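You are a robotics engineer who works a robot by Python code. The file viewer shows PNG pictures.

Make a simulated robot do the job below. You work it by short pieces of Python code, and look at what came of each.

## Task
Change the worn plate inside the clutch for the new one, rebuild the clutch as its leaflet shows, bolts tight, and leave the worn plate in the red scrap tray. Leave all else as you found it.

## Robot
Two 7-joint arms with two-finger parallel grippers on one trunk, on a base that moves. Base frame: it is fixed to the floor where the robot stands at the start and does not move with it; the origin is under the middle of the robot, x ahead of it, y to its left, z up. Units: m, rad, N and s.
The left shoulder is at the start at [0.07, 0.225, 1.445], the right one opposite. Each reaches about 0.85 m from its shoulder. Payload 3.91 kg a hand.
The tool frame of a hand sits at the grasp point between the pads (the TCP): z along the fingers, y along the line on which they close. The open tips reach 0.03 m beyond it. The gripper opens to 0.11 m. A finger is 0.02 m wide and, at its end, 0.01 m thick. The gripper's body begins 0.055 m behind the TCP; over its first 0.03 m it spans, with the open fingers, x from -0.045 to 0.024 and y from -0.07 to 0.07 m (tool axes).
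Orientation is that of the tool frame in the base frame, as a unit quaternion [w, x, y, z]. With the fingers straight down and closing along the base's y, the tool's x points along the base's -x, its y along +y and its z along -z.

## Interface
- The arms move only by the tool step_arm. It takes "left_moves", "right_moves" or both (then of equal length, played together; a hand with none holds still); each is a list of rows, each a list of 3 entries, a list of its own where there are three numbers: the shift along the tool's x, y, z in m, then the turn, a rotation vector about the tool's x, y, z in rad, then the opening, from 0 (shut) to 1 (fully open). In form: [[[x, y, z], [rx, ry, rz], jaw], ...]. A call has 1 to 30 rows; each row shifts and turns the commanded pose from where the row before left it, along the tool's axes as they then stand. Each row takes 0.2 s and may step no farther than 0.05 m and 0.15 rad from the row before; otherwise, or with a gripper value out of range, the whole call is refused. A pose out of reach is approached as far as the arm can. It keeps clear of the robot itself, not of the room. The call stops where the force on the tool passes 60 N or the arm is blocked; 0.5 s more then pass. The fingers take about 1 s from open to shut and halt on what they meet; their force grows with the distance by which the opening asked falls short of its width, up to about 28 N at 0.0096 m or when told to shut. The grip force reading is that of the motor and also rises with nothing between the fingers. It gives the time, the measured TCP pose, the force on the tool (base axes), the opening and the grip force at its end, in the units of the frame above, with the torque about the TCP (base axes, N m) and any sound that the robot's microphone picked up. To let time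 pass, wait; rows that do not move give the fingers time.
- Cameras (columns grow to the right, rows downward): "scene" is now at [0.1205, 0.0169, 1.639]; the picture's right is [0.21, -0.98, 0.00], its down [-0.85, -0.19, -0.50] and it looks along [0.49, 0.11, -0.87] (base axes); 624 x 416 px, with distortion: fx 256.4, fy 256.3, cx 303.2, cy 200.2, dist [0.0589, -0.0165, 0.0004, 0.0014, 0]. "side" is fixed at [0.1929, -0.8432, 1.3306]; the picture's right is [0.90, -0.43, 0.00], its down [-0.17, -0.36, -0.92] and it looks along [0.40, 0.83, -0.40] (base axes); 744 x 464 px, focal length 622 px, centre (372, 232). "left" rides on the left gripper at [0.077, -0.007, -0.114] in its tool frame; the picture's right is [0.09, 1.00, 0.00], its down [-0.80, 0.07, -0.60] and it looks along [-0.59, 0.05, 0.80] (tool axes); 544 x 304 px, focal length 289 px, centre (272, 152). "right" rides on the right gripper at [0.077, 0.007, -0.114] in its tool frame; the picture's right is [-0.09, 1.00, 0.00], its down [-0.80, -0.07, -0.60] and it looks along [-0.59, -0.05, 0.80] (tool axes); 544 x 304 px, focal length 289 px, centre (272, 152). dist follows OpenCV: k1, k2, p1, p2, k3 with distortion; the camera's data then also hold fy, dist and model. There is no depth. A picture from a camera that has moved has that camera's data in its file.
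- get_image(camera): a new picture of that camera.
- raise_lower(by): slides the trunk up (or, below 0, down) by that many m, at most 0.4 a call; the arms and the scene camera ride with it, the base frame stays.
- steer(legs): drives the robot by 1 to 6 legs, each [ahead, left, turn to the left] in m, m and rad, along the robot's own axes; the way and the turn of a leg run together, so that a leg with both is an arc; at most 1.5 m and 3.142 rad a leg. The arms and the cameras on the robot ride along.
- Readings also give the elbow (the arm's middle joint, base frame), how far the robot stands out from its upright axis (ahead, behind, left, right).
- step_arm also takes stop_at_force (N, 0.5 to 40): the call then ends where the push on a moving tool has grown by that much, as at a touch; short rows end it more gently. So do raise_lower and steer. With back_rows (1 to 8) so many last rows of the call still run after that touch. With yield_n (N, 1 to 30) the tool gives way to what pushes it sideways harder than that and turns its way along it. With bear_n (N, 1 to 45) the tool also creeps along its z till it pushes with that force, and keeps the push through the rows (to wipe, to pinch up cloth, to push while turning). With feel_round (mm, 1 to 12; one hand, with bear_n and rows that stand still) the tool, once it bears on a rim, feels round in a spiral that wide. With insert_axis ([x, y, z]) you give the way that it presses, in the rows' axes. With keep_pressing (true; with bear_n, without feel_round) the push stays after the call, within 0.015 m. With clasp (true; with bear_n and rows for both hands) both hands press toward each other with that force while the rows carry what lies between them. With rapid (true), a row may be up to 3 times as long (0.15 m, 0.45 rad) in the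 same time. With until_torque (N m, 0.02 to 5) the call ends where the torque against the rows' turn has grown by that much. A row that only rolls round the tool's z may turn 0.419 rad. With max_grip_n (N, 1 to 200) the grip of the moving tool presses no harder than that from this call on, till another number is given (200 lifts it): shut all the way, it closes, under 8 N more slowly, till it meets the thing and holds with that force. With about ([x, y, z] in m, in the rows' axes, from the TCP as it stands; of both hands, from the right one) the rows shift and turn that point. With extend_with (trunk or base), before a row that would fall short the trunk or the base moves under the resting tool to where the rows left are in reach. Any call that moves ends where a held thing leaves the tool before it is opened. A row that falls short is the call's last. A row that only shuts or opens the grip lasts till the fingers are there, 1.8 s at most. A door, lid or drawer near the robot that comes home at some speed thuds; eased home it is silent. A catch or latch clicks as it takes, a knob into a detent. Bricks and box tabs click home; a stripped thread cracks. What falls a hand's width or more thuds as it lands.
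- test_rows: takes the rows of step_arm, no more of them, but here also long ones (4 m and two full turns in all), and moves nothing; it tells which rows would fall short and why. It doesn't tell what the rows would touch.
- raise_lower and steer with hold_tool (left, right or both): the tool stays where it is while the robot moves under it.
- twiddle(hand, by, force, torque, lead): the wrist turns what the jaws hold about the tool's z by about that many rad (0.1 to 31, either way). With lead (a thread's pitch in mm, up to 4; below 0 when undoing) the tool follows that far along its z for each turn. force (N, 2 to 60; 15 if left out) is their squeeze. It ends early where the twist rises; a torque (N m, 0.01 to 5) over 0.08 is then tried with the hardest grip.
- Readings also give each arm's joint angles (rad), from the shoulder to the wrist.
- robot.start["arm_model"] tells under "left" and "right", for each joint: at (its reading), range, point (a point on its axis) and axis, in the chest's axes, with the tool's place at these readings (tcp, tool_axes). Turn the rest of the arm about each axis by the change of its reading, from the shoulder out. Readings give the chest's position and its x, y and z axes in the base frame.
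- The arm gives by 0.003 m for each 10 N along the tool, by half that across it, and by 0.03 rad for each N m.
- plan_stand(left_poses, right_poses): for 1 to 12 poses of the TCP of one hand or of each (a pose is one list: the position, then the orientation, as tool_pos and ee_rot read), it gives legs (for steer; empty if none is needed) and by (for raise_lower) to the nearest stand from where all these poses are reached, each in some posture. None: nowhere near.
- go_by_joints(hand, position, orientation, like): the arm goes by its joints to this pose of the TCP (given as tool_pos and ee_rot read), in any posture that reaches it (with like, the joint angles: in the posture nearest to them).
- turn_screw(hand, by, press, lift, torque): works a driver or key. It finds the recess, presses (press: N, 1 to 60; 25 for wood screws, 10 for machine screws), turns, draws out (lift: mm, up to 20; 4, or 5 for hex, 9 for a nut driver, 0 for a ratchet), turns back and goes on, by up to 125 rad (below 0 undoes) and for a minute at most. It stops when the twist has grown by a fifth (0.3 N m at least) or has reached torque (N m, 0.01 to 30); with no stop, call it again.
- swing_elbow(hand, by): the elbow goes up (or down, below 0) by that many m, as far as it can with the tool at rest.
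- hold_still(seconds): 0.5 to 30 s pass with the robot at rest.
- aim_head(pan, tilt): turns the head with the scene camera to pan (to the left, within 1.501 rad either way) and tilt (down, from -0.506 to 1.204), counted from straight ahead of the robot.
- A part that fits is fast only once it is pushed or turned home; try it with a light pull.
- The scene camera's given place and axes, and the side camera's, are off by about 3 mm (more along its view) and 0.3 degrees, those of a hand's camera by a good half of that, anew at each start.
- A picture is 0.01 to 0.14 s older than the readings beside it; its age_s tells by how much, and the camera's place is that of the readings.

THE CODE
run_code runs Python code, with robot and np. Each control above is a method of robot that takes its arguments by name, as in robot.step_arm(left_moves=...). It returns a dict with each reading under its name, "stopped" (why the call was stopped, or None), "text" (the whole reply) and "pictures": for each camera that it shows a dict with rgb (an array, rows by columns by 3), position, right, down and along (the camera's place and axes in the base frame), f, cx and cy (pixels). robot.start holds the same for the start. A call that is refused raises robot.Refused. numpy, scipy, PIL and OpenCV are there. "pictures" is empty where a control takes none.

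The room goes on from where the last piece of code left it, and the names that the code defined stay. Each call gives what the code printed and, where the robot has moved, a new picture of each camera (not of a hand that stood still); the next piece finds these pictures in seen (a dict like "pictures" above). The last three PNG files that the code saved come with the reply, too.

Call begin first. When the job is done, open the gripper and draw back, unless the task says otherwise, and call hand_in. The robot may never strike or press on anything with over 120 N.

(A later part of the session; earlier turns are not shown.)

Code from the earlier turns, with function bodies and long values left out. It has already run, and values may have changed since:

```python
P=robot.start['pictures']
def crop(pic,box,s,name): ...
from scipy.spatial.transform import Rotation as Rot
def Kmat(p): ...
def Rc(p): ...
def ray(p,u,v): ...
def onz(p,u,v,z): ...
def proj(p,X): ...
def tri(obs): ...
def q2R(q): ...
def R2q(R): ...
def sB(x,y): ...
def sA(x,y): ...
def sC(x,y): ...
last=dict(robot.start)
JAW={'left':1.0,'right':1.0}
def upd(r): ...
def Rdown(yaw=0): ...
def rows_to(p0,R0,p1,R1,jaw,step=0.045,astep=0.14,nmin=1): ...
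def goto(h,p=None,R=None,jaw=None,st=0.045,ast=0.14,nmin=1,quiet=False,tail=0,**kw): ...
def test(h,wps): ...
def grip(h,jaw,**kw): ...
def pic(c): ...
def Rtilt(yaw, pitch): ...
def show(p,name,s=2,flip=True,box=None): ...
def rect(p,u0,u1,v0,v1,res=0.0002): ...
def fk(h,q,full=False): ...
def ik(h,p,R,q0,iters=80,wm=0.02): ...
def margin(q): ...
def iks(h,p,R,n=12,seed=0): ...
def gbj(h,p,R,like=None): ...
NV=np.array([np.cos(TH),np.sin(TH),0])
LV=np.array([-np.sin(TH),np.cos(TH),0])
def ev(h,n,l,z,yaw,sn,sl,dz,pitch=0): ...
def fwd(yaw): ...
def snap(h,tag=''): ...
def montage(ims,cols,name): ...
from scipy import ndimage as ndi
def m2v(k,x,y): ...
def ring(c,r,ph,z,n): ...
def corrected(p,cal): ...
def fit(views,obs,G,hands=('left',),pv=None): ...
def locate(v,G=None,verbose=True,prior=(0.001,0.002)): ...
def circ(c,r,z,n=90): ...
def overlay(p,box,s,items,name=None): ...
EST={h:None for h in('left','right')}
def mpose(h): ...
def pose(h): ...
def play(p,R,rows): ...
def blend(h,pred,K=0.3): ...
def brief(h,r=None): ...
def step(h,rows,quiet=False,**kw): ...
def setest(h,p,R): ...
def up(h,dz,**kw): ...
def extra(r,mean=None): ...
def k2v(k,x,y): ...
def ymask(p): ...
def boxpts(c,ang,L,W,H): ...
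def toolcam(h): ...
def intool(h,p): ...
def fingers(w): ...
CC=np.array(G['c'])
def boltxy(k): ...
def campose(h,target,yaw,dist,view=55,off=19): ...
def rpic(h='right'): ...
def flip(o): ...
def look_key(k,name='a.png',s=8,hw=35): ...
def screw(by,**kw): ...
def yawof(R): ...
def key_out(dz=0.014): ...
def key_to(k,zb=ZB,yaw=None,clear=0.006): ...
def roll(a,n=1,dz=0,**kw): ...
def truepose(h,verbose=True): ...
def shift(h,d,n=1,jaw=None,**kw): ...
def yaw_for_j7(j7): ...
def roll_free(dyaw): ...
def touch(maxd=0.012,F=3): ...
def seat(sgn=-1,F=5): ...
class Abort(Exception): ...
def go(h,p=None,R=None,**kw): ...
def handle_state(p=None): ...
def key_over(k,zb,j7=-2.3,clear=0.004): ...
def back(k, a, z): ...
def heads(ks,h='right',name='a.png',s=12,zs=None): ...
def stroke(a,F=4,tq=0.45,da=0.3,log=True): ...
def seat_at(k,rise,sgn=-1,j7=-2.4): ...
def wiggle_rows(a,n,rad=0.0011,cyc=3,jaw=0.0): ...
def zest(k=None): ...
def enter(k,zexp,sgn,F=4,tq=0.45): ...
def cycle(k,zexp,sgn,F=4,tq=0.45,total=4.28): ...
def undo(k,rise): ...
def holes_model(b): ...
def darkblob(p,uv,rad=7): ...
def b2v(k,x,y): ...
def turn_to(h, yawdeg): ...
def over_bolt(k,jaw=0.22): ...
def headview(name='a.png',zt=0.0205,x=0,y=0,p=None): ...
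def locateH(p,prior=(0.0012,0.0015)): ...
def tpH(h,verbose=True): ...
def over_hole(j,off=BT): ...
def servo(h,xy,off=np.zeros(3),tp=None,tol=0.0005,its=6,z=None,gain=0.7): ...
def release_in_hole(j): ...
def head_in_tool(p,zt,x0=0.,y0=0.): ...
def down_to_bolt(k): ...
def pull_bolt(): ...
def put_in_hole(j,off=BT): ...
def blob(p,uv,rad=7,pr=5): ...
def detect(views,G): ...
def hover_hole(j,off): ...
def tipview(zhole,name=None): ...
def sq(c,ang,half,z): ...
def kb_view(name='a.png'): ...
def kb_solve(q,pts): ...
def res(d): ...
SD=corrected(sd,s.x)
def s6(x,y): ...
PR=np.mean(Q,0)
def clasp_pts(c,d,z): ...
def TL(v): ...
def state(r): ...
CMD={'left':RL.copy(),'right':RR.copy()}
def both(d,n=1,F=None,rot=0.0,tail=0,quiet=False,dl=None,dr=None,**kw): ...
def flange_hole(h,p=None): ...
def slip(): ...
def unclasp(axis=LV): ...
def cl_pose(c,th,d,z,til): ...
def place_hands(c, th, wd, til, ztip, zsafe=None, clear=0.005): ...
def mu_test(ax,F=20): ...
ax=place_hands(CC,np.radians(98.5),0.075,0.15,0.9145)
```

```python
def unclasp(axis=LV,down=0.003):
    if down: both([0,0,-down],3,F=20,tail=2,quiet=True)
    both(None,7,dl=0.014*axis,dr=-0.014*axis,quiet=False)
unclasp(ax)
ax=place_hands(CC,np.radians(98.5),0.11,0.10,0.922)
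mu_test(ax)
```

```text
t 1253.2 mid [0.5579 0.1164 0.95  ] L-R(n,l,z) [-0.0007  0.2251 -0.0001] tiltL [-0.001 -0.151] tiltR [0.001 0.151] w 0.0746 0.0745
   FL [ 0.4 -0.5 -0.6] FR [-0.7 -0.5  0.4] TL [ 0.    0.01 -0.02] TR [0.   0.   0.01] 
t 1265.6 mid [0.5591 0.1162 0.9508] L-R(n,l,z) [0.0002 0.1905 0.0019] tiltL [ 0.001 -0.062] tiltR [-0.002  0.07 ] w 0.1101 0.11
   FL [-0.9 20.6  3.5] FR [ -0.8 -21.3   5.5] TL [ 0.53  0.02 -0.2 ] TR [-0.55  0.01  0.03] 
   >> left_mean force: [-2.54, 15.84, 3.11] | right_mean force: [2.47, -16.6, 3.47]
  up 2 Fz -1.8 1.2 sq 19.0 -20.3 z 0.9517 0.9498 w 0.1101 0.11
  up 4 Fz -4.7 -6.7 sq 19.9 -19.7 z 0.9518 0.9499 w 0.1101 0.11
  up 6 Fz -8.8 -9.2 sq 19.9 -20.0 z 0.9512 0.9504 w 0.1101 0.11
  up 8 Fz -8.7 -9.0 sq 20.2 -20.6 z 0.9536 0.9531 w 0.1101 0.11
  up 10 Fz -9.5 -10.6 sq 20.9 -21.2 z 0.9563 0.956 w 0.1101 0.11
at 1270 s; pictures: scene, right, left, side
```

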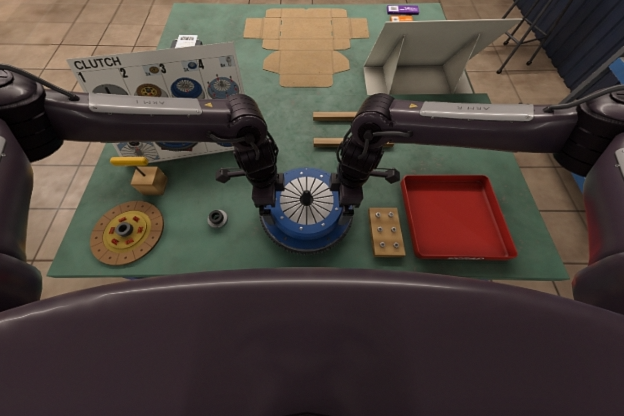

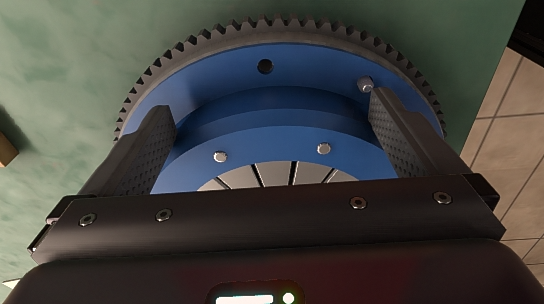

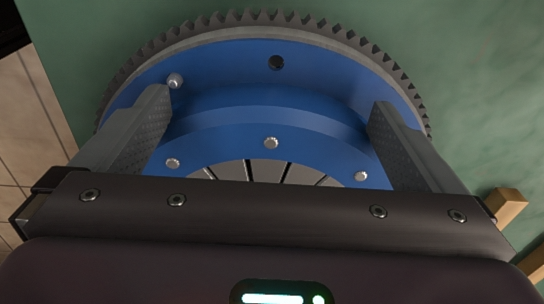

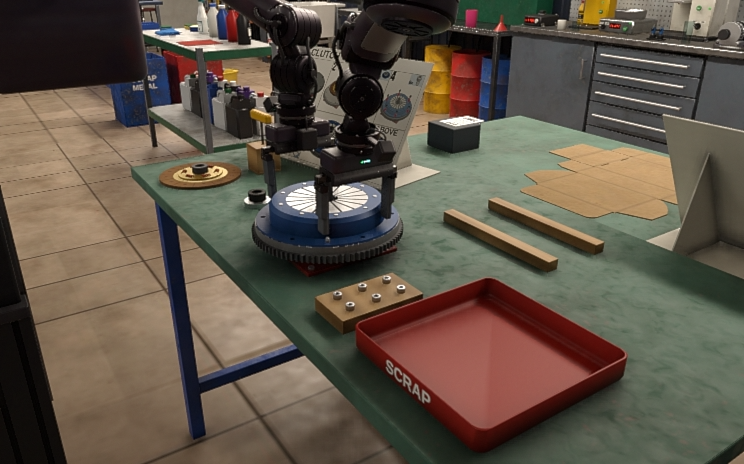

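```python
unclasp(ax)
THC=np.radians(113.5)
ax=place_hands(CC,THC,0.11,0.09,0.915)
both(None,2,dl=-0.004*ax,dr=0.004*ax,quiet=True)
r=both([0,0,0],1,F=45,tail=9)
def marks(verbose=True):
    o={}
    for h in('left','right'):
        p=pic(h);im=p['rgb'].astype(float);w=im[100:182,165:380];m=ndi.binary_fill_holes(((w[...,0]+1)/(w[...,2]+1)>0.8)&(w.sum(2)>200));lab,n=ndi.label(m);rv=[]
        for k in range(1,n+1):
            ys,xs=np.nonzero(lab==k)
            if 70<len(ys)<260 and np.ptp(xs)<19 and np.ptp(ys)<17: rv.append((round(float(xs.mean()+165),1),round(float(ys.mean()+100),1)))
        o[h]=sorted(rv)
    if verbose: print('   marks',o)
    return o
marks();print(last['left_joint angles'],last['right_joint angles'])
r=both([0,0,0.012],12,F=45,tail=3);marks()
```

```text
t 1273.0 mid [0.5594 0.1168 0.9584] L-R(n,l,z) [-0.0003  0.1991  0.0013] tiltL [-0.    -0.098] tiltR [0.001 0.096] w 0.1097 0.1094
   FL [-0.2 -0.1  0.4] FR [-0.5 -0.   1.3] TL [-0.02  0.02  0.02] TR [ 0.    0.02 -0.03] 
t 1285.4 mid [0.5591 0.116  0.9436] L-R(n,l,z) [-0.0484  0.1814 -0.0025] tiltL [ 0.011 -0.018] tiltR [-0.004  0.017] w 0.1102 0.1099
   FL [-13.   43.3  10.4] FR [ 12.5 -43.8   4. ] TL [ 1.16  0.23 -0.01] TR [-1.19 -0.4   0.35] 
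   >> left_mean force: [-14.4, 30.66, 9.13] | right_mean force: [14.51, -31.28, 3.06]
   marks {'left': [(200.0, 163.7), (313.0, 163.2)], 'right': [(256.5, 159.3), (363.6, 173.9)]}
[1.377, 0.482, -1.878, 1.749, -1.187, -0.244, 1.501] [1.365, 0.483, -1.822, 1.578, -1.208, -0.178, 0.827]
t 1288.6 mid [0.5592 0.1168 0.9461] L-R(n,l,z) [-0.0485  0.1815 -0.0008] tiltL [ 0.002 -0.01 ] tiltR [-0.003  0.011] w 0.1102 0.11
   FL [-11.6  43.7 -13.9] FR [ 12.5 -44.2 -14.2] TL [ 1.23  0.31 -0.2 ] TR [-1.45 -0.49  0.2 ] 
   >> left_mean force: [-17.57, 41.08, -13.23] | right_mean force: [19.75, -40.56, -15.67]
   marks {'left': [(200.0, 163.3), (313.1, 162.6)], 'right': [(256.4, 159.2), (363.6, 173.9)]}
at 1289 s; pictures: scene, right, left, side
```

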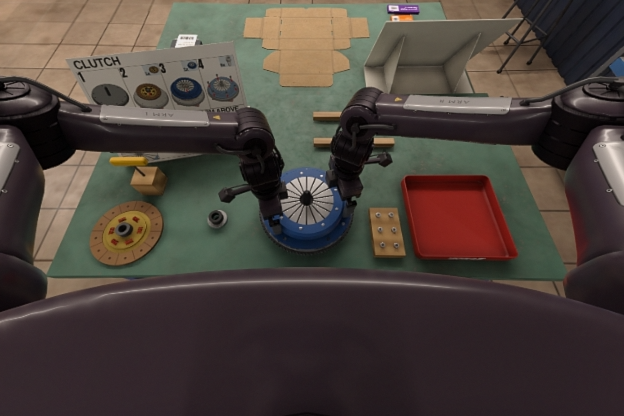

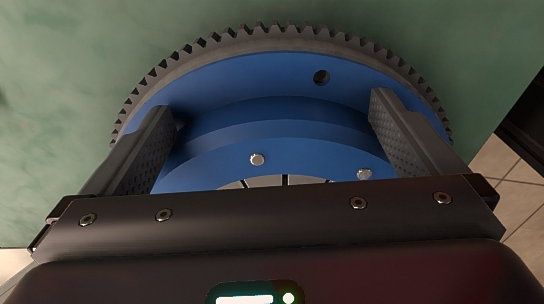

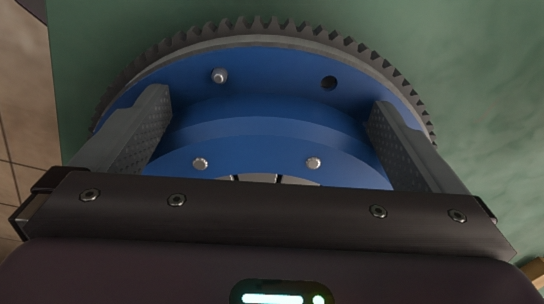

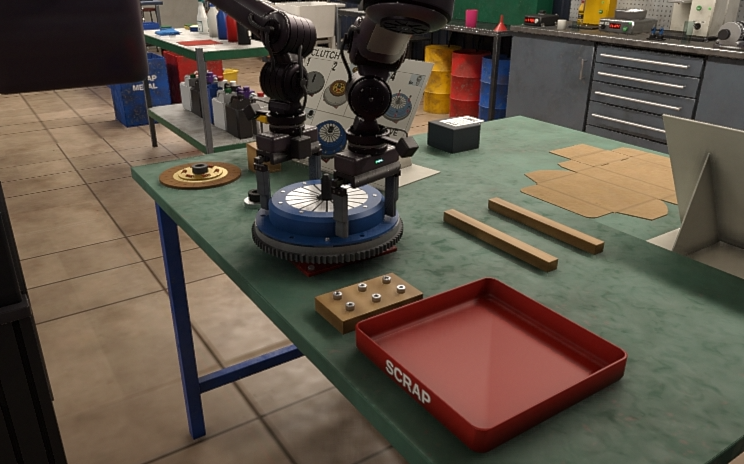

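```python
r=both([0,0,0.002],4,F=45,tail=2);marks()
r=both([0,0,0],1,F=36,tail=10);marks()
r=both([0,0,0],1,F=45,tail=5);marks()
```

```text
t 1290.0 mid [0.5587 0.1157 0.9478] L-R(n,l,z) [-0.0476  0.1812 -0.0031] tiltL [ 0.002 -0.01 ] tiltR [-0.003  0.011] w 0.1102 0.11
   FL [-12.3  42.7 -14. ] FR [ 13.  -43.9 -15.4] TL [ 1.26  0.34 -0.2 ] TR [-1.45 -0.54  0.18] 
   >> left_mean force: [-17.6, 40.77, -13.6] | right_mean force: [19.68, -40.81, -15.33]
   marks {'left': [(199.9, 163.3), (313.1, 162.6)], 'right': [(256.4, 159.2), (363.5, 173.9)]}
t 1292.4 mid [0.5586 0.1157 0.948 ] L-R(n,l,z) [-0.048   0.1819 -0.0033] tiltL [ 0.004 -0.017] tiltR [-0.01   0.028] w 0.1102 0.11
   FL [ -9.3  35.3 -14.4] FR [ 10.8 -34.1 -13.9] TL [ 1.19  0.33 -0.15] TR [-1.15 -0.4   0.11] 
   >> left_mean force: [-14.42, 33.6, -14.46] | right_mean force: [16.42, -33.11, -14.12]
   marks {'left': [(200.3, 163.3), (313.1, 162.7)], 'right': [(256.5, 160.0), (363.3, 174.2)]}
t 1293.8 mid [0.5587 0.1158 0.9478] L-R(n,l,z) [-0.0477  0.1813 -0.0033] tiltL [ 0.001 -0.011] tiltR [-0.003  0.011] w 0.1102 0.11
   FL [-11.7  43.2 -12.9] FR [ 13.2 -42.3 -16. ] TL [ 1.16  0.3  -0.17] TR [-1.41 -0.47  0.16] 
   >> left_mean force: [-16.96, 39.88, -13.5] | right_mean force: [19.44, -39.11, -14.66]
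   marks {'left': [(200.2, 162.8), (313.3, 162.5)], 'right': [(256.4, 159.1), (363.5, 173.9)]}
at 1294 s; pictures: scene, side
```

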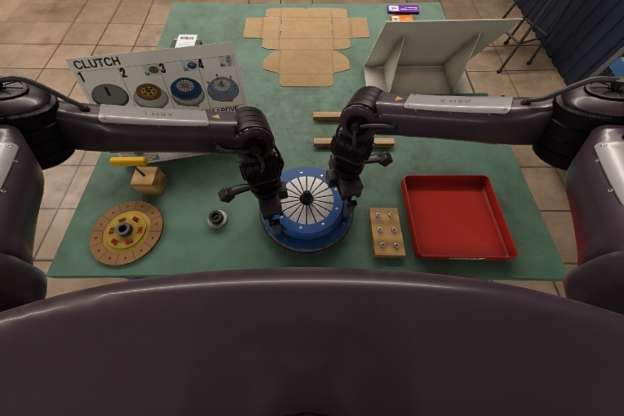

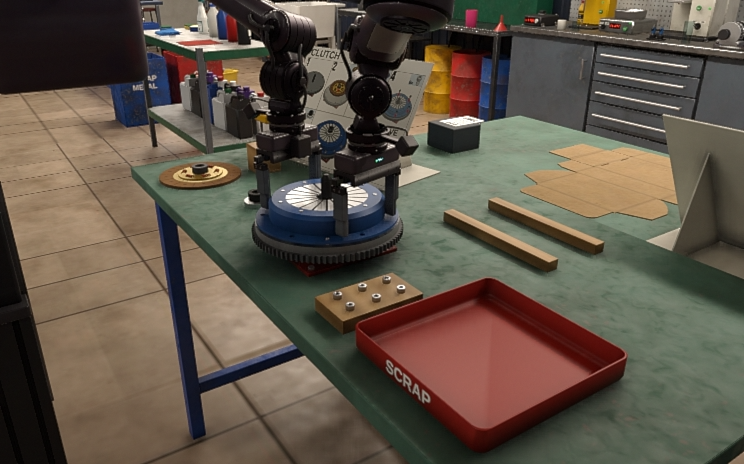

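```python
M0=marks()
def slipped():
    m=marks();d=0
    for h in m:
        for a in m[h]:
            e=min(np.hypot(a[0]-b[0],a[1]-b[1]) for b in M0[h])
            if e<25: d=max(d,e)
    return d
for dz,n in((0.012,10),(0.025,12),(0.025,10)):
    r=both([0,0,dz],n,F=45,tail=1);d=slipped()
    if r['stopped'] or d>2: print('STOP',d);break
crop(pic('side'),(230,100,430,290),6,'a.png')
```

```text
marks {'left': [(313.3, 162.6)], 'right': [(256.5, 158.9), (363.4, 173.8)]}
t 1296.2 mid [0.5579 0.1162 0.9596] L-R(n,l,z) [-0.0479  0.183  -0.0007] tiltL [-0.002 -0.014] tiltR [-0.006  0.011] w 0.1102 0.11
   FL [-12.   42.6 -12.8] FR [ 12.4 -42.7 -14.9] TL [ 1.14  0.35 -0.24] TR [-1.47 -0.43  0.13] 
   marks {'left': [(200.1, 162.7), (313.3, 162.4)], 'right': [(256.5, 159.0), (363.4, 173.9)]}
t 1299.0 mid [0.5574 0.1155 0.9852] L-R(n,l,z) [-0.0492  0.1823 -0.0021] tiltL [ 0.001 -0.011] tiltR [-0.008  0.012] w 0.1102 0.11
   FL [-12.2  43.3 -12.2] FR [ 12.9 -43.4 -15. ] TL [ 1.1   0.38 -0.2 ] TR [-1.4  -0.44  0.12] 
   marks {'left': [(200.2, 162.6), (313.3, 162.5)], 'right': [(256.6, 159.2), (363.4, 173.9)]}
t 1301.4 mid [0.5576 0.117  1.0102] L-R(n,l,z) [-0.0478  0.1829  0.0006] tiltL [-0.002 -0.011] tiltR [-0.006  0.014] w 0.1102 0.11
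   FL [-11.4  42.2 -13.5] FR [ 11.7 -43.2 -14.2] TL [ 1.24  0.41 -0.2 ] TR [-1.43 -0.46  0.14] 
   marks {'left': [(200.4, 162.7), (313.5, 162.5)], 'right': [(256.6, 159.0), (363.4, 173.9)]}
at 1301 s; pictures: scene, right, left, side, a.png
```

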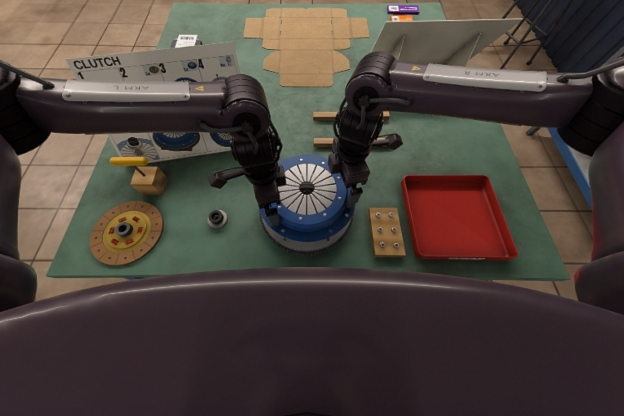

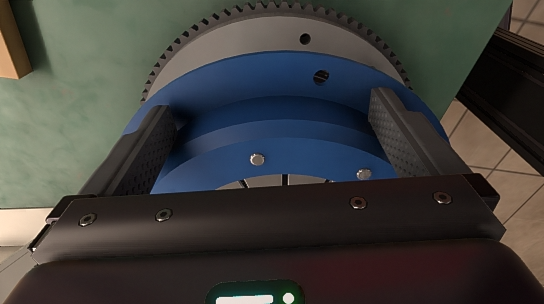

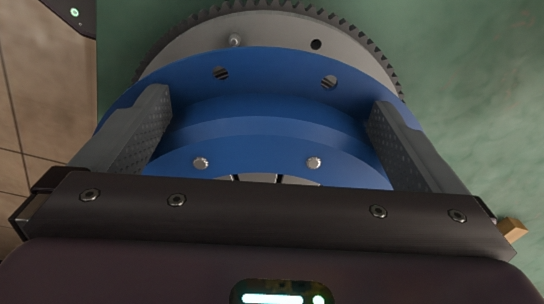

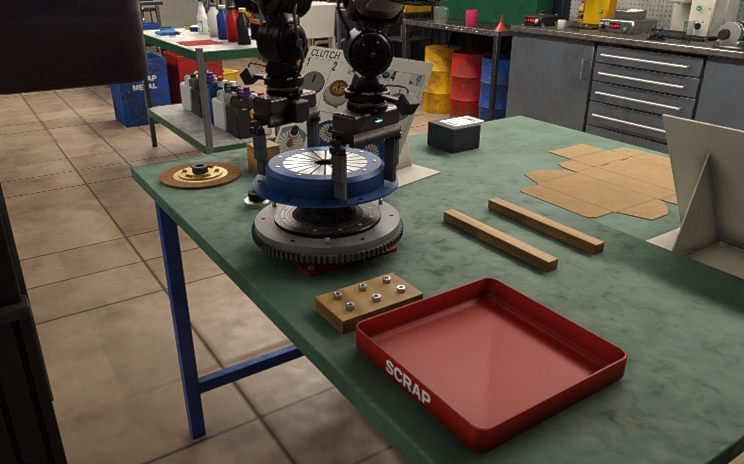

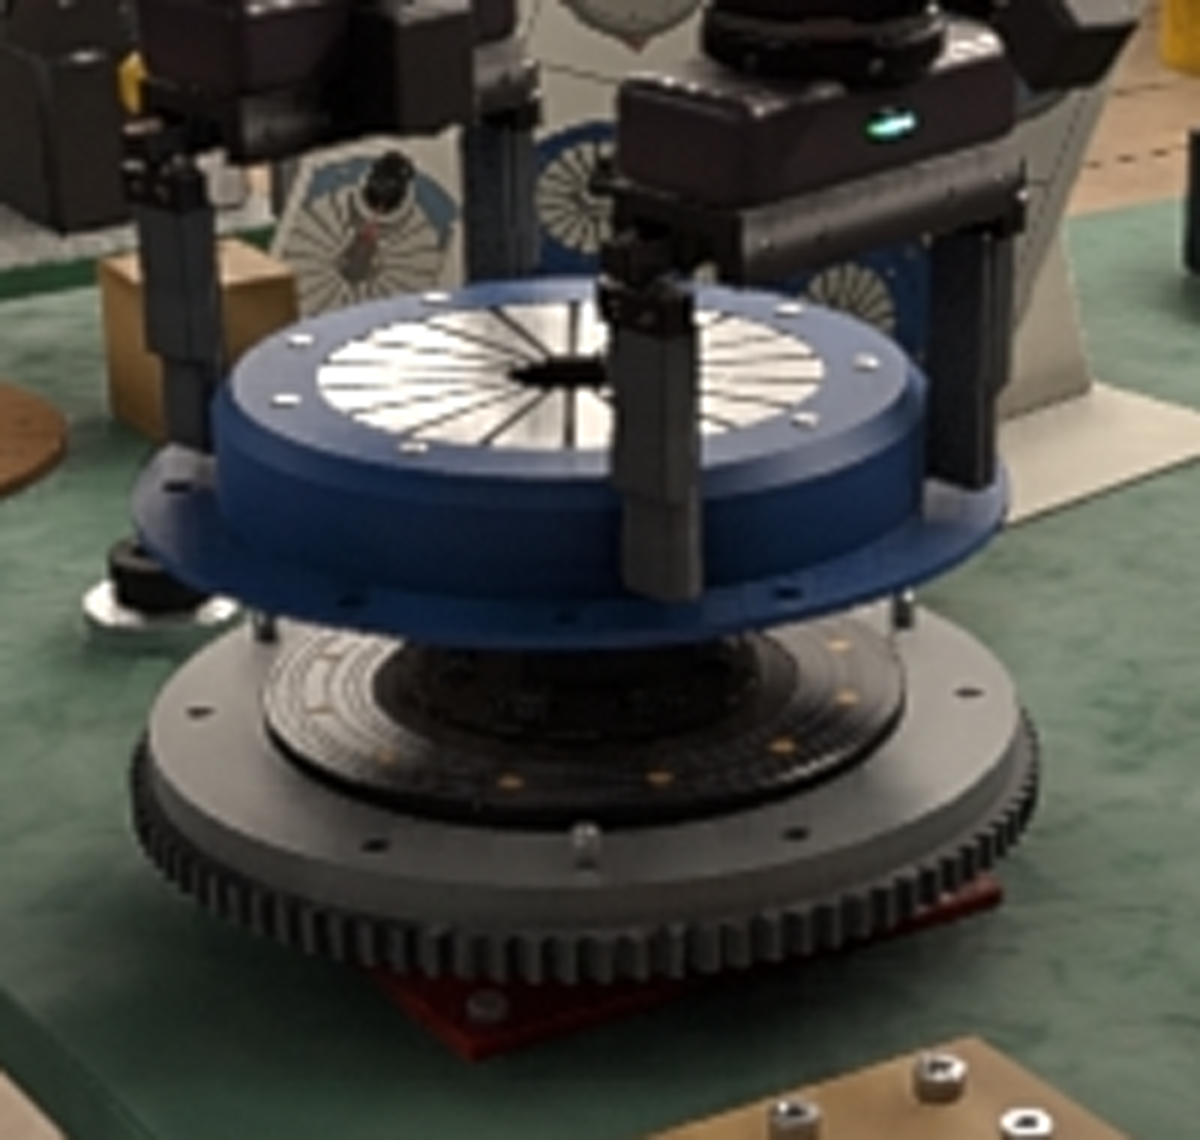

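```python
r=both([0,0,0.030],12,F=45,tail=1);print(slipped(),last['left_joint angles'],last['right_joint angles'])
def chk(dn,dl,dz):
    o=[]
    for h in('left','right'):
        p,R=mpose(h);q,e,el=ik(h,p+dn*NV+dl*LV+[0,0,dz],R,last[h+'_joint angles'],iters=40)
        o.append('X' if e>0.002 else '%.2f(j%d) j4=%.2f'%(margin(q).min(),margin(q).argmin()+1,q[3]))
    print(dn,dl,dz,o)
for a in[(0.1,-0.04,0),(0.1,-0.04,-0.133),(0.12,-0.04,-0.133),(0.14,-0.04,-0.133),(0.12,0,-0.133),(0.12,-0.08,-0.133)]: chk(*a)
def test2(d,n=6):
    rows={}
    for h in('left','right'):
        rows[h+'_moves']=[]
        for dd in d: rows[h+'_moves']+=[[[float(x) for x in CMD[h].T@np.array(dd)/n],[0,0,0],JAW[h]]]*n
    print(robot.test_rows(**rows)['text'])
test2([0.12*NV-0.03*LV,[0,0,-0.135]])
```

```text
t 1304.5 mid [0.5584 0.1156 1.0416] L-R(n,l,z) [-0.0471  0.1835 -0.0012] tiltL [-0.001 -0.013] tiltR [-0.006  0.014] w 0.1102 0.11
   FL [-12.5  42.9 -13.3] FR [ 11.4 -43.7 -15.2] TL [ 1.23  0.39 -0.3 ] TR [-1.46 -0.41  0.09] 
   marks {'left': [(200.3, 162.7), (313.5, 162.5)], 'right': [(256.4, 159.1), (363.3, 173.9)]}
0.22360679774997896 [1.527, 0.536, -1.73, 1.92, -1.398, -0.101, 1.63] [1.511, 0.545, -1.689, 1.752, -1.419, -0.072, 0.955]
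0.1 -0.04 0 ['0.31(j5) j4=1.46', '0.28(j5) j4=1.35']
0.1 -0.04 -0.133 ['0.34(j5) j4=1.16', '0.34(j5) j4=1.05']
0.12 -0.04 -0.133 ['0.34(j5) j4=1.05', '0.33(j5) j4=0.91']
0.14 -0.04 -0.133 ['0.33(j5) j4=0.91', '0.33(j5) j4=0.73']
0.12 0 -0.133 ['0.35(j5) j4=1.13', '0.32(j5) j4=0.84']
0.12 -0.08 -0.133 ['0.32(j5) j4=0.93', '0.34(j5) j4=0.95']
every row is in reach
at 1305 s; pictures: scene, right, left, side
```

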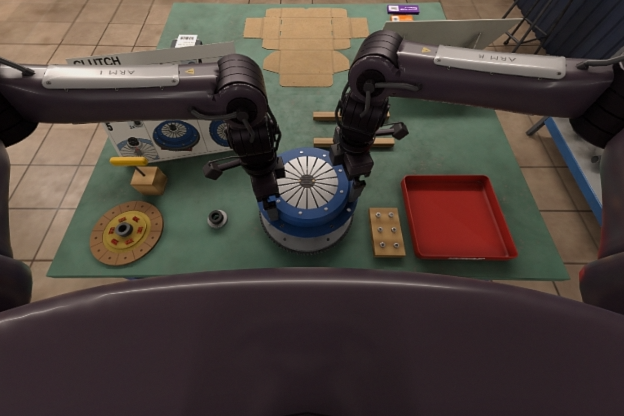

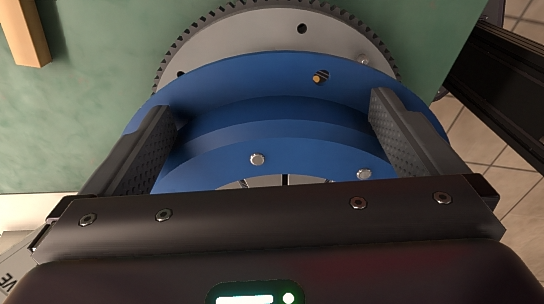

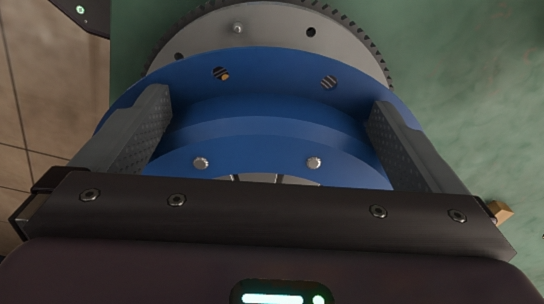

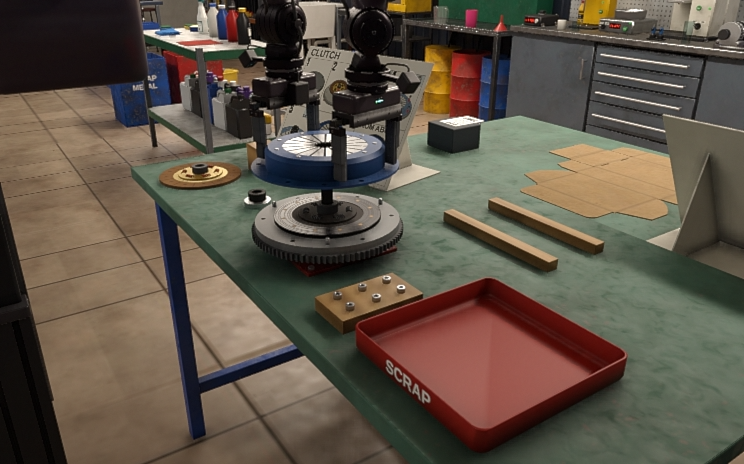

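```python
X,e=tri([(SD,663,114),(P['scene'],379,46)]);print('far stand top corner',TL(X),e)
for uv in[(364,106),(457,109)]: print('far stand base',TL(onz(P['scene'],*uv,0.851)))
for i in range(2):
    r=both(0.06*NV-0.02*LV,12,F=45,tail=1);d=slipped();print(last['left_joint angles'],last['right_joint angles'])
    if r['stopped'] or d>2 or 'out of reach' in r['text']: print('STOP',d);break
```

```text
far stand top corner [ 1.1456 -0.2204  1.0636] [0.0015 0.0015]
far stand base [ 1.0711 -0.2068  0.851 ]
far stand base [ 1.0713 -0.6022  0.851 ]
t 1307.3 mid [0.6208 0.1053 1.0402] L-R(n,l,z) [-0.0466  0.1833 -0.0032] tiltL [-0.    -0.018] tiltR [-0.009  0.017] w 0.1102 0.11
   FL [-13.3  42.5 -12.7] FR [ 12.4 -43.3 -16. ] TL [ 1.08  0.35 -0.51] TR [-1.44 -0.44  0.08] 
   marks {'left': [(200.4, 162.7), (313.6, 162.4)], 'right': [(256.5, 159.4), (363.3, 174.1)]}
[1.534, 0.415, -1.726, 1.651, -1.386, -0.047, 1.482] [1.529, 0.508, -1.702, 1.513, -1.405, -0.017, 0.761]
t 1310.2 mid [0.6846 0.093  1.0396] L-R(n,l,z) [-0.047   0.1826 -0.0027] tiltL [-0.002 -0.017] tiltR [-0.008  0.018] w 0.1102 0.11
   FL [-13.1  42.6 -13.1] FR [ 15.1 -42.7 -15.6] TL [ 1.08  0.29 -0.71] TR [-1.49 -0.43  0.07] 
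   marks {'left': [(200.2, 162.5), (313.6, 162.4)], 'right': [(256.4, 159.5), (363.2, 174.1)]}
[1.545, 0.26, -1.74, 1.332, -1.375, 0.017, 1.321] [1.548, 0.419, -1.735, 1.213, -1.389, 0.052, 0.557]
at 1310 s; pictures: scene, right, left, side
```

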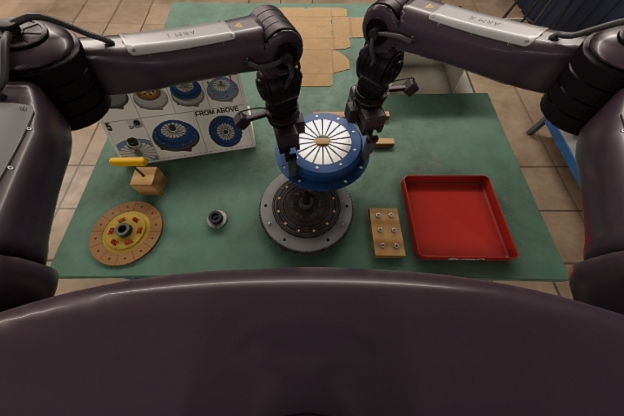

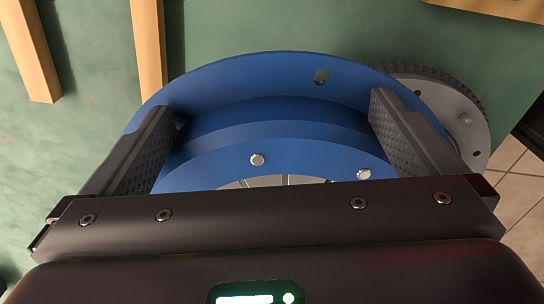

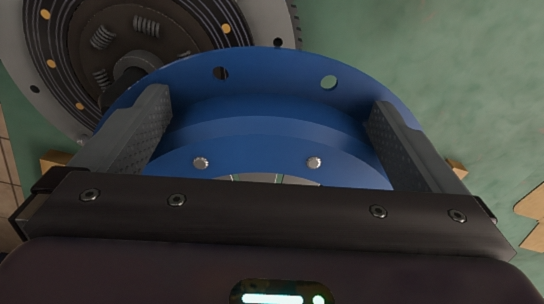

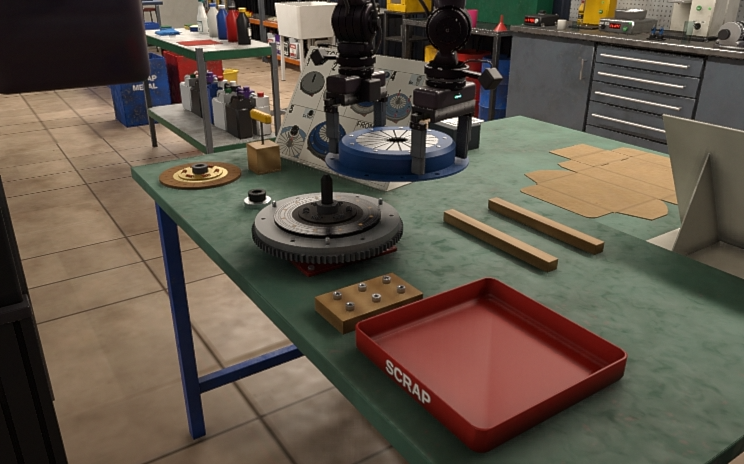

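```python
def drive(dw,**kw):
    hd=last['robot x, y, heading'][2];a=dw[0]*np.cos(hd)+dw[1]*np.sin(hd);l=-dw[0]*np.sin(hd)+dw[1]*np.cos(hd)
    r=upd(robot.steer(legs=[[float(a),float(l),0.0]],**kw))
    dh=last['robot x, y, heading'][2]-hd
    for h in EST: EST[h]=mpose(h);CMD[h]=Rot.from_euler('z',dh).as_matrix()@CMD[h]
    print('base',last['robot x, y, heading']);state(r);return r
def midp(): return (mpose('left')[0]+mpose('right')[0])/2
d=PR-midp();d[2]=0
r=drive(d*0.15,stop_at_force=40);print(slipped())
```

```text
base [0.1603, 0.046, 0.15]
t 1312.1 mid [0.7162 0.0792 1.0406] L-R(n,l,z) [-0.047   0.184  -0.0039] tiltL [-0.    -0.018] tiltR [-0.006  0.017] w 0.1102 0.11
   FL [-14.5  44.1 -13.3] FR [ 14.2 -43.4 -15.9] TL [ 1.03  0.28 -0.64] TR [-1.51 -0.43  0.05] 
   marks {'left': [(200.2, 162.6), (313.6, 162.4)], 'right': [(256.5, 159.4), (363.2, 174.0)]}
0.5
at 1312 s; pictures: scene, right, left, side
```

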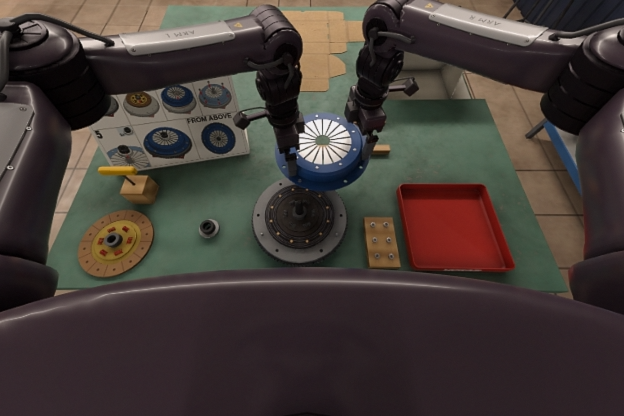

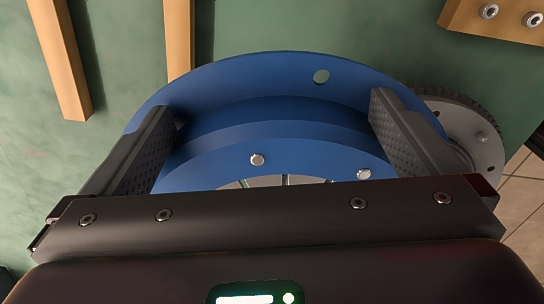

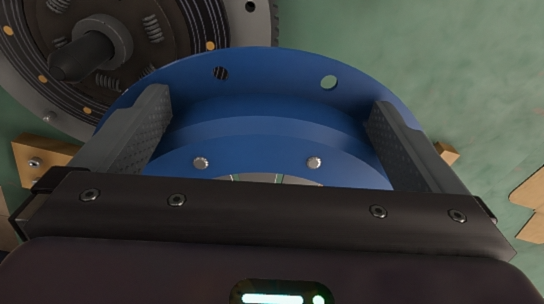

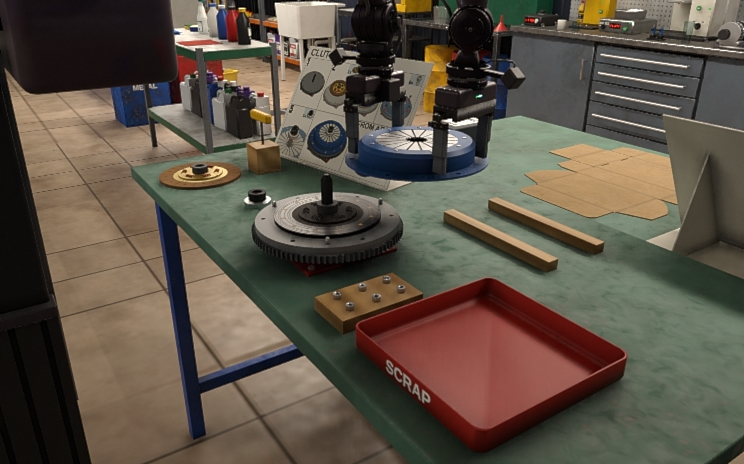

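```python
d=PR-midp();d[2]=0
r=drive(d*0.55,stop_at_force=40);s_=slipped()
if not r['stopped'] and s_<2:
    d=PR-midp();d[2]=0
    r=drive(d,stop_at_force=40);print(slipped())
print(TL(PR-midp()))
```

```text
base [0.2595, 0.0029, 0.152]
t 1314.7 mid [0.8142 0.036  1.0412] L-R(n,l,z) [-0.0476  0.1857 -0.0017] tiltL [-0.002 -0.017] tiltR [-0.006  0.017] w 0.1102 0.11
   FL [-13.7  43.1 -12.8] FR [ 13.9 -44.  -15.7] TL [ 1.01  0.3  -0.68] TR [-1.47 -0.43  0.11] 
   marks {'left': [(200.4, 162.5), (313.6, 162.4)], 'right': [(256.5, 159.4), (363.2, 174.0)]}
base [0.3374, -0.0322, 0.147]
t 1317.5 mid [0.8936 0.0003 1.0396] L-R(n,l,z) [-0.0456  0.1844 -0.0041] tiltL [-0.    -0.018] tiltR [-0.006  0.017] w 0.1102 0.11
   FL [-15.1  43.5 -12.2] FR [ 15.3 -43.9 -15.9] TL [ 0.98  0.26 -0.68] TR [-1.5  -0.43  0.05] 
   marks {'left': [(200.2, 162.5), (313.6, 162.4)], 'right': [(256.5, 159.4), (363.3, 174.0)]}
0.5
[ 0.0018 -0.0009 -0.1696]
at 1318 s; pictures: scene, right, left, side
```

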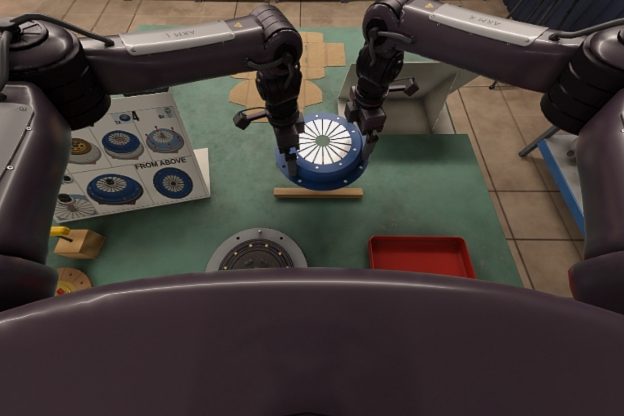

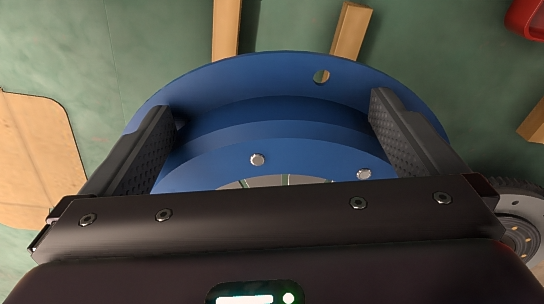

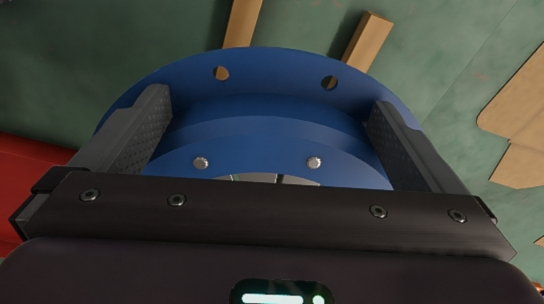

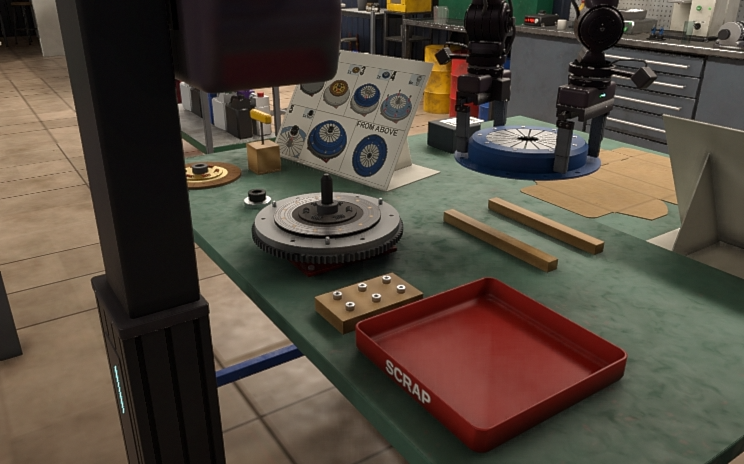

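```python
for i in range(2):
    r=both([0,0,-0.059],14,F=45,tail=1);d=slipped()
    if r['stopped'] or d>2 or 'out of reach' in r['text']: print('STOP',d);break
print(last['left_joint angles'],last['right_joint angles'],TL(PR-midp()))
crop(pic('side'),(430,140,630,290),6,'a.png')
```

```text
t 1320.7 mid [0.8942 0.     0.9811] L-R(n,l,z) [-0.0457  0.184  -0.0044] tiltL [-0.    -0.018] tiltR [-0.006  0.017] w 0.1102 0.11
   FL [-13.8  42.3 -12.3] FR [ 14.2 -41.9 -15.5] TL [ 1.01  0.29 -0.7 ] TR [-1.42 -0.38  0.08] 
   marks {'left': [(200.2, 162.5), (313.6, 162.3)], 'right': [(256.5, 159.4), (363.3, 173.9)]}
t 1324.1 mid [ 0.8928 -0.0001  0.9222] L-R(n,l,z) [-0.0465  0.1835 -0.0021] tiltL [ 0.001 -0.017] tiltR [-0.005  0.013] w 0.1102 0.11
   FL [-14.1  43.3 -12. ] FR [ 14.5 -43.1 -15.8] TL [ 0.94  0.31 -0.65] TR [-1.4  -0.41  0.07] 
   marks {'left': [(200.2, 162.5), (313.5, 162.3)], 'right': [(256.8, 159.2), (363.3, 173.8)]}
[1.339, 0.178, -1.841, 1.114, -1.173, -0.068, 1.197] [1.344, 0.321, -1.81, 0.997, -1.183, -0.01, 0.457] [ 0.0026 -0.0006 -0.0522]
at 1324 s; pictures: scene, right, left, side, a.png
```

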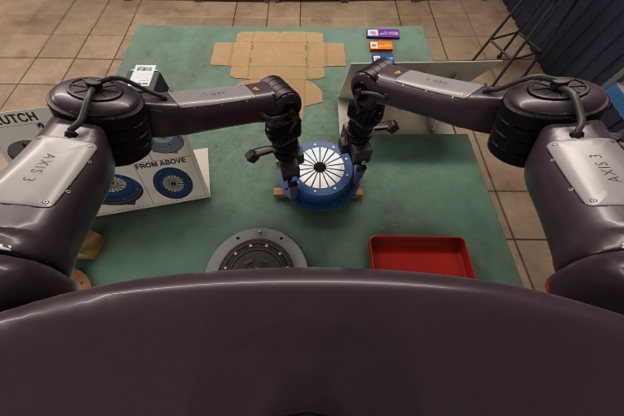

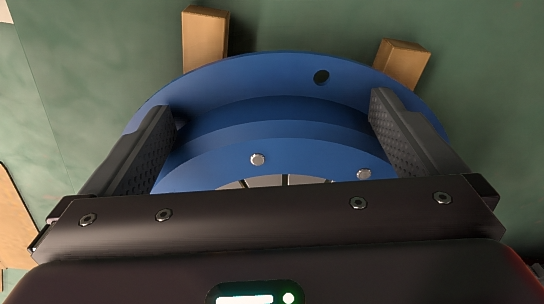

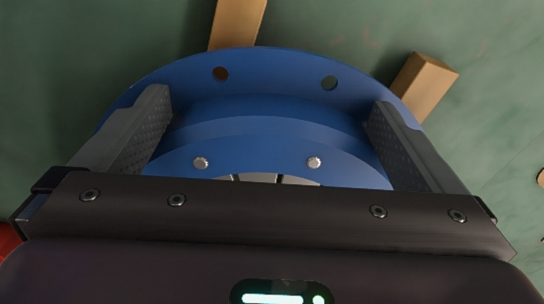

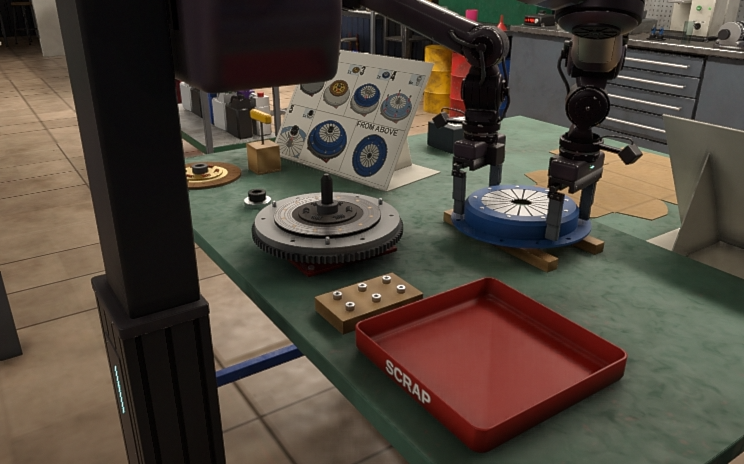

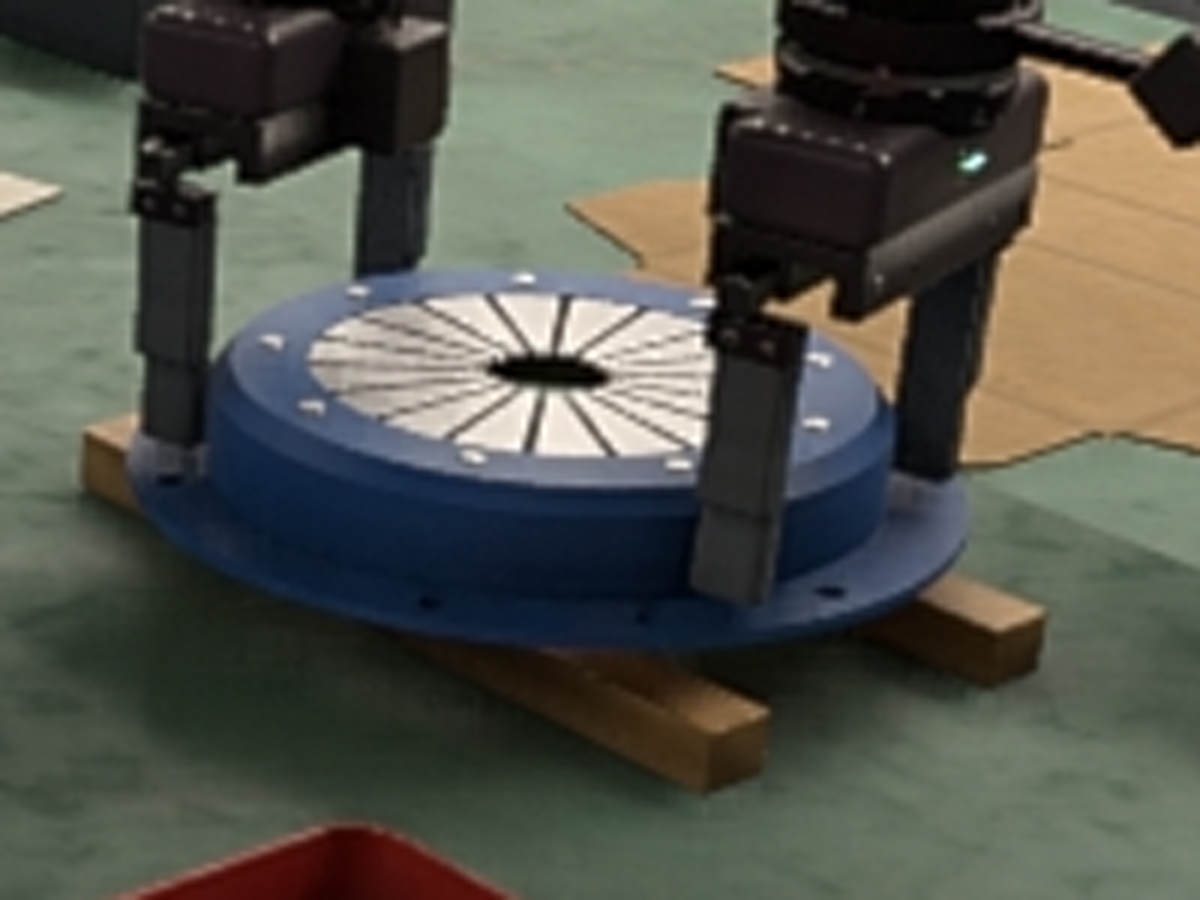

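```python
def set_down(maxd,F=45,stepd=0.002):
    for i in range(int(round(maxd/stepd))):
        r=both([0,0,-stepd],2,F=F,quiet=True)
        fl,fr=last['left_force'][2],last['right_force'][2]
        print('  z %.4f'%midp()[2],'Fz',fl,fr,r['stopped'] or '');extra(r)
        if fl+fr>-3 or r['stopped']: break
both([0,0,-0.009],5,F=45,quiet=True)
set_down(0.02)
```

```text
z 0.9108 Fz -11.9 -16.4 
  z 0.9102 Fz -10.0 -15.7 
  z 0.9093 Fz -4.8 -16.3 
  z 0.9083 Fz -3.7 -13.2 
  z 0.9083 Fz 0.4 -8.7 
  z 0.9083 Fz 5.2 -4.6
at 1330 s; pictures: scene, right, left, side
```

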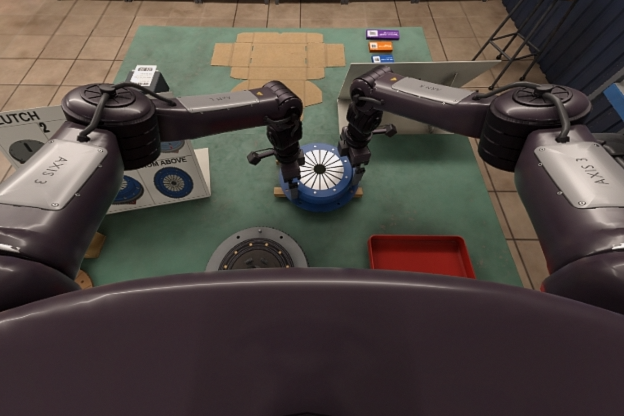

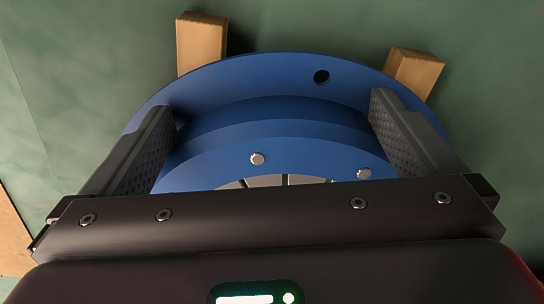

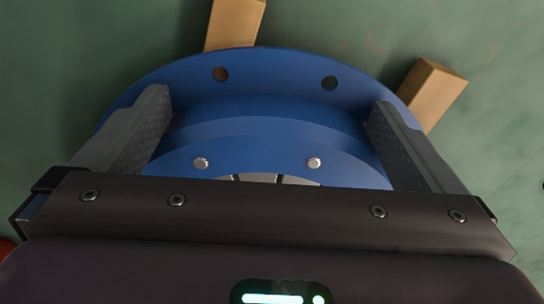

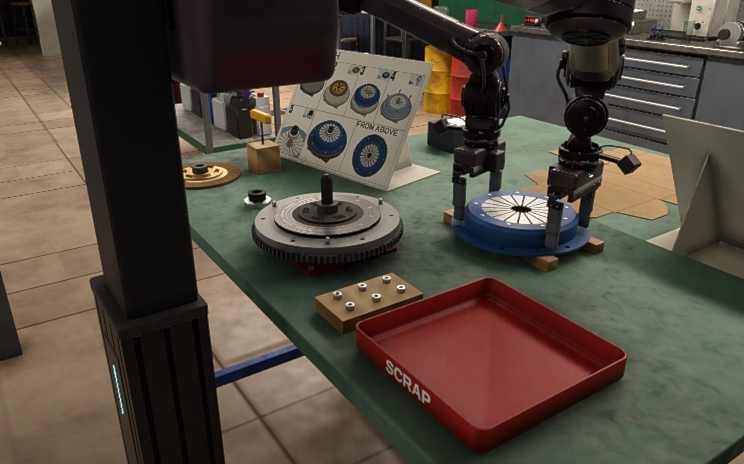

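```python
STANDB=list(last['robot x, y, heading']);COVER=midp();print(STANDB,COVER)
def release_cover(ax):
    both([0,0,0],1,F=20,tail=4,quiet=True);both([0,0,0],1,F=4,tail=4)
    both(None,5,dl=0.010*ax,dr=-0.010*ax)
release_cover(ax)
both([0,0,0.05],5);
print(CMD['left'][:,2],mpose('left')[1][:,2])
both([0,0,0.08],4,quiet=True)
both(-0.10*NV,4)
```

```text
[0.3375, -0.0323, 0.147] [ 0.8943 -0.0003  0.9083]
t 1332.1 mid [ 0.894  -0.      0.9098] L-R(n,l,z) [-0.0477  0.186  -0.0021] tiltL [ 0.024 -0.078] tiltR [-0.017  0.08 ] w 0.1101 0.1099
   FL [-1.5  3.4 -2.3] FR [ 4.  -6.7 -1.8] TL [ 0.14  0.1  -0.03] TR [-0.24 -0.07 -0.24] 
   >> left_mean force: [-2.94, 6.25, -2.05] | right_mean force: [5.38, -8.4, -4.53]
t 1334.1 mid [ 0.893  -0.0002  0.9112] L-R(n,l,z) [-0.0537  0.202  -0.0013] tiltL [ 0.032 -0.087] tiltR [-0.019  0.089] w 0.1098 0.1094
   FL [-0.6  0.2 -0.7] FR [ 0.3 -0.5  0.1] TL [-0.   -0.02 -0.03] TR [-0.01  0.01  0.  ] 
t 1335.6 mid [ 0.8922 -0.0001  0.9626] L-R(n,l,z) [-0.0521  0.2038 -0.0025] tiltL [ 0.032 -0.087] tiltR [-0.019  0.089] w 0.1098 0.1094
   FL [ 0.6  0.  -0.1] FR [ 0.6 -0.9 -0.7] TL [ 0.03 -0.02  0.03] TR [ 0.02 -0.02 -0.03] 
[ 0.0355 -0.0826 -0.996 ] [ 0.0444 -0.0817 -0.9957]
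t 1338.8 mid [ 0.7934 -0.0148  1.0412] L-R(n,l,z) [-0.0526  0.2036 -0.0028] tiltL [ 0.032 -0.087] tiltR [-0.019  0.089] w 0.1098 0.1094
   FL [0.2 0.9 0.4] FR [ 0.9 -0.   0. ] TL [-0.01  0.01  0.05] TR [0.   0.02 0.03]
at 1339 s; pictures: scene, right, left, side
```

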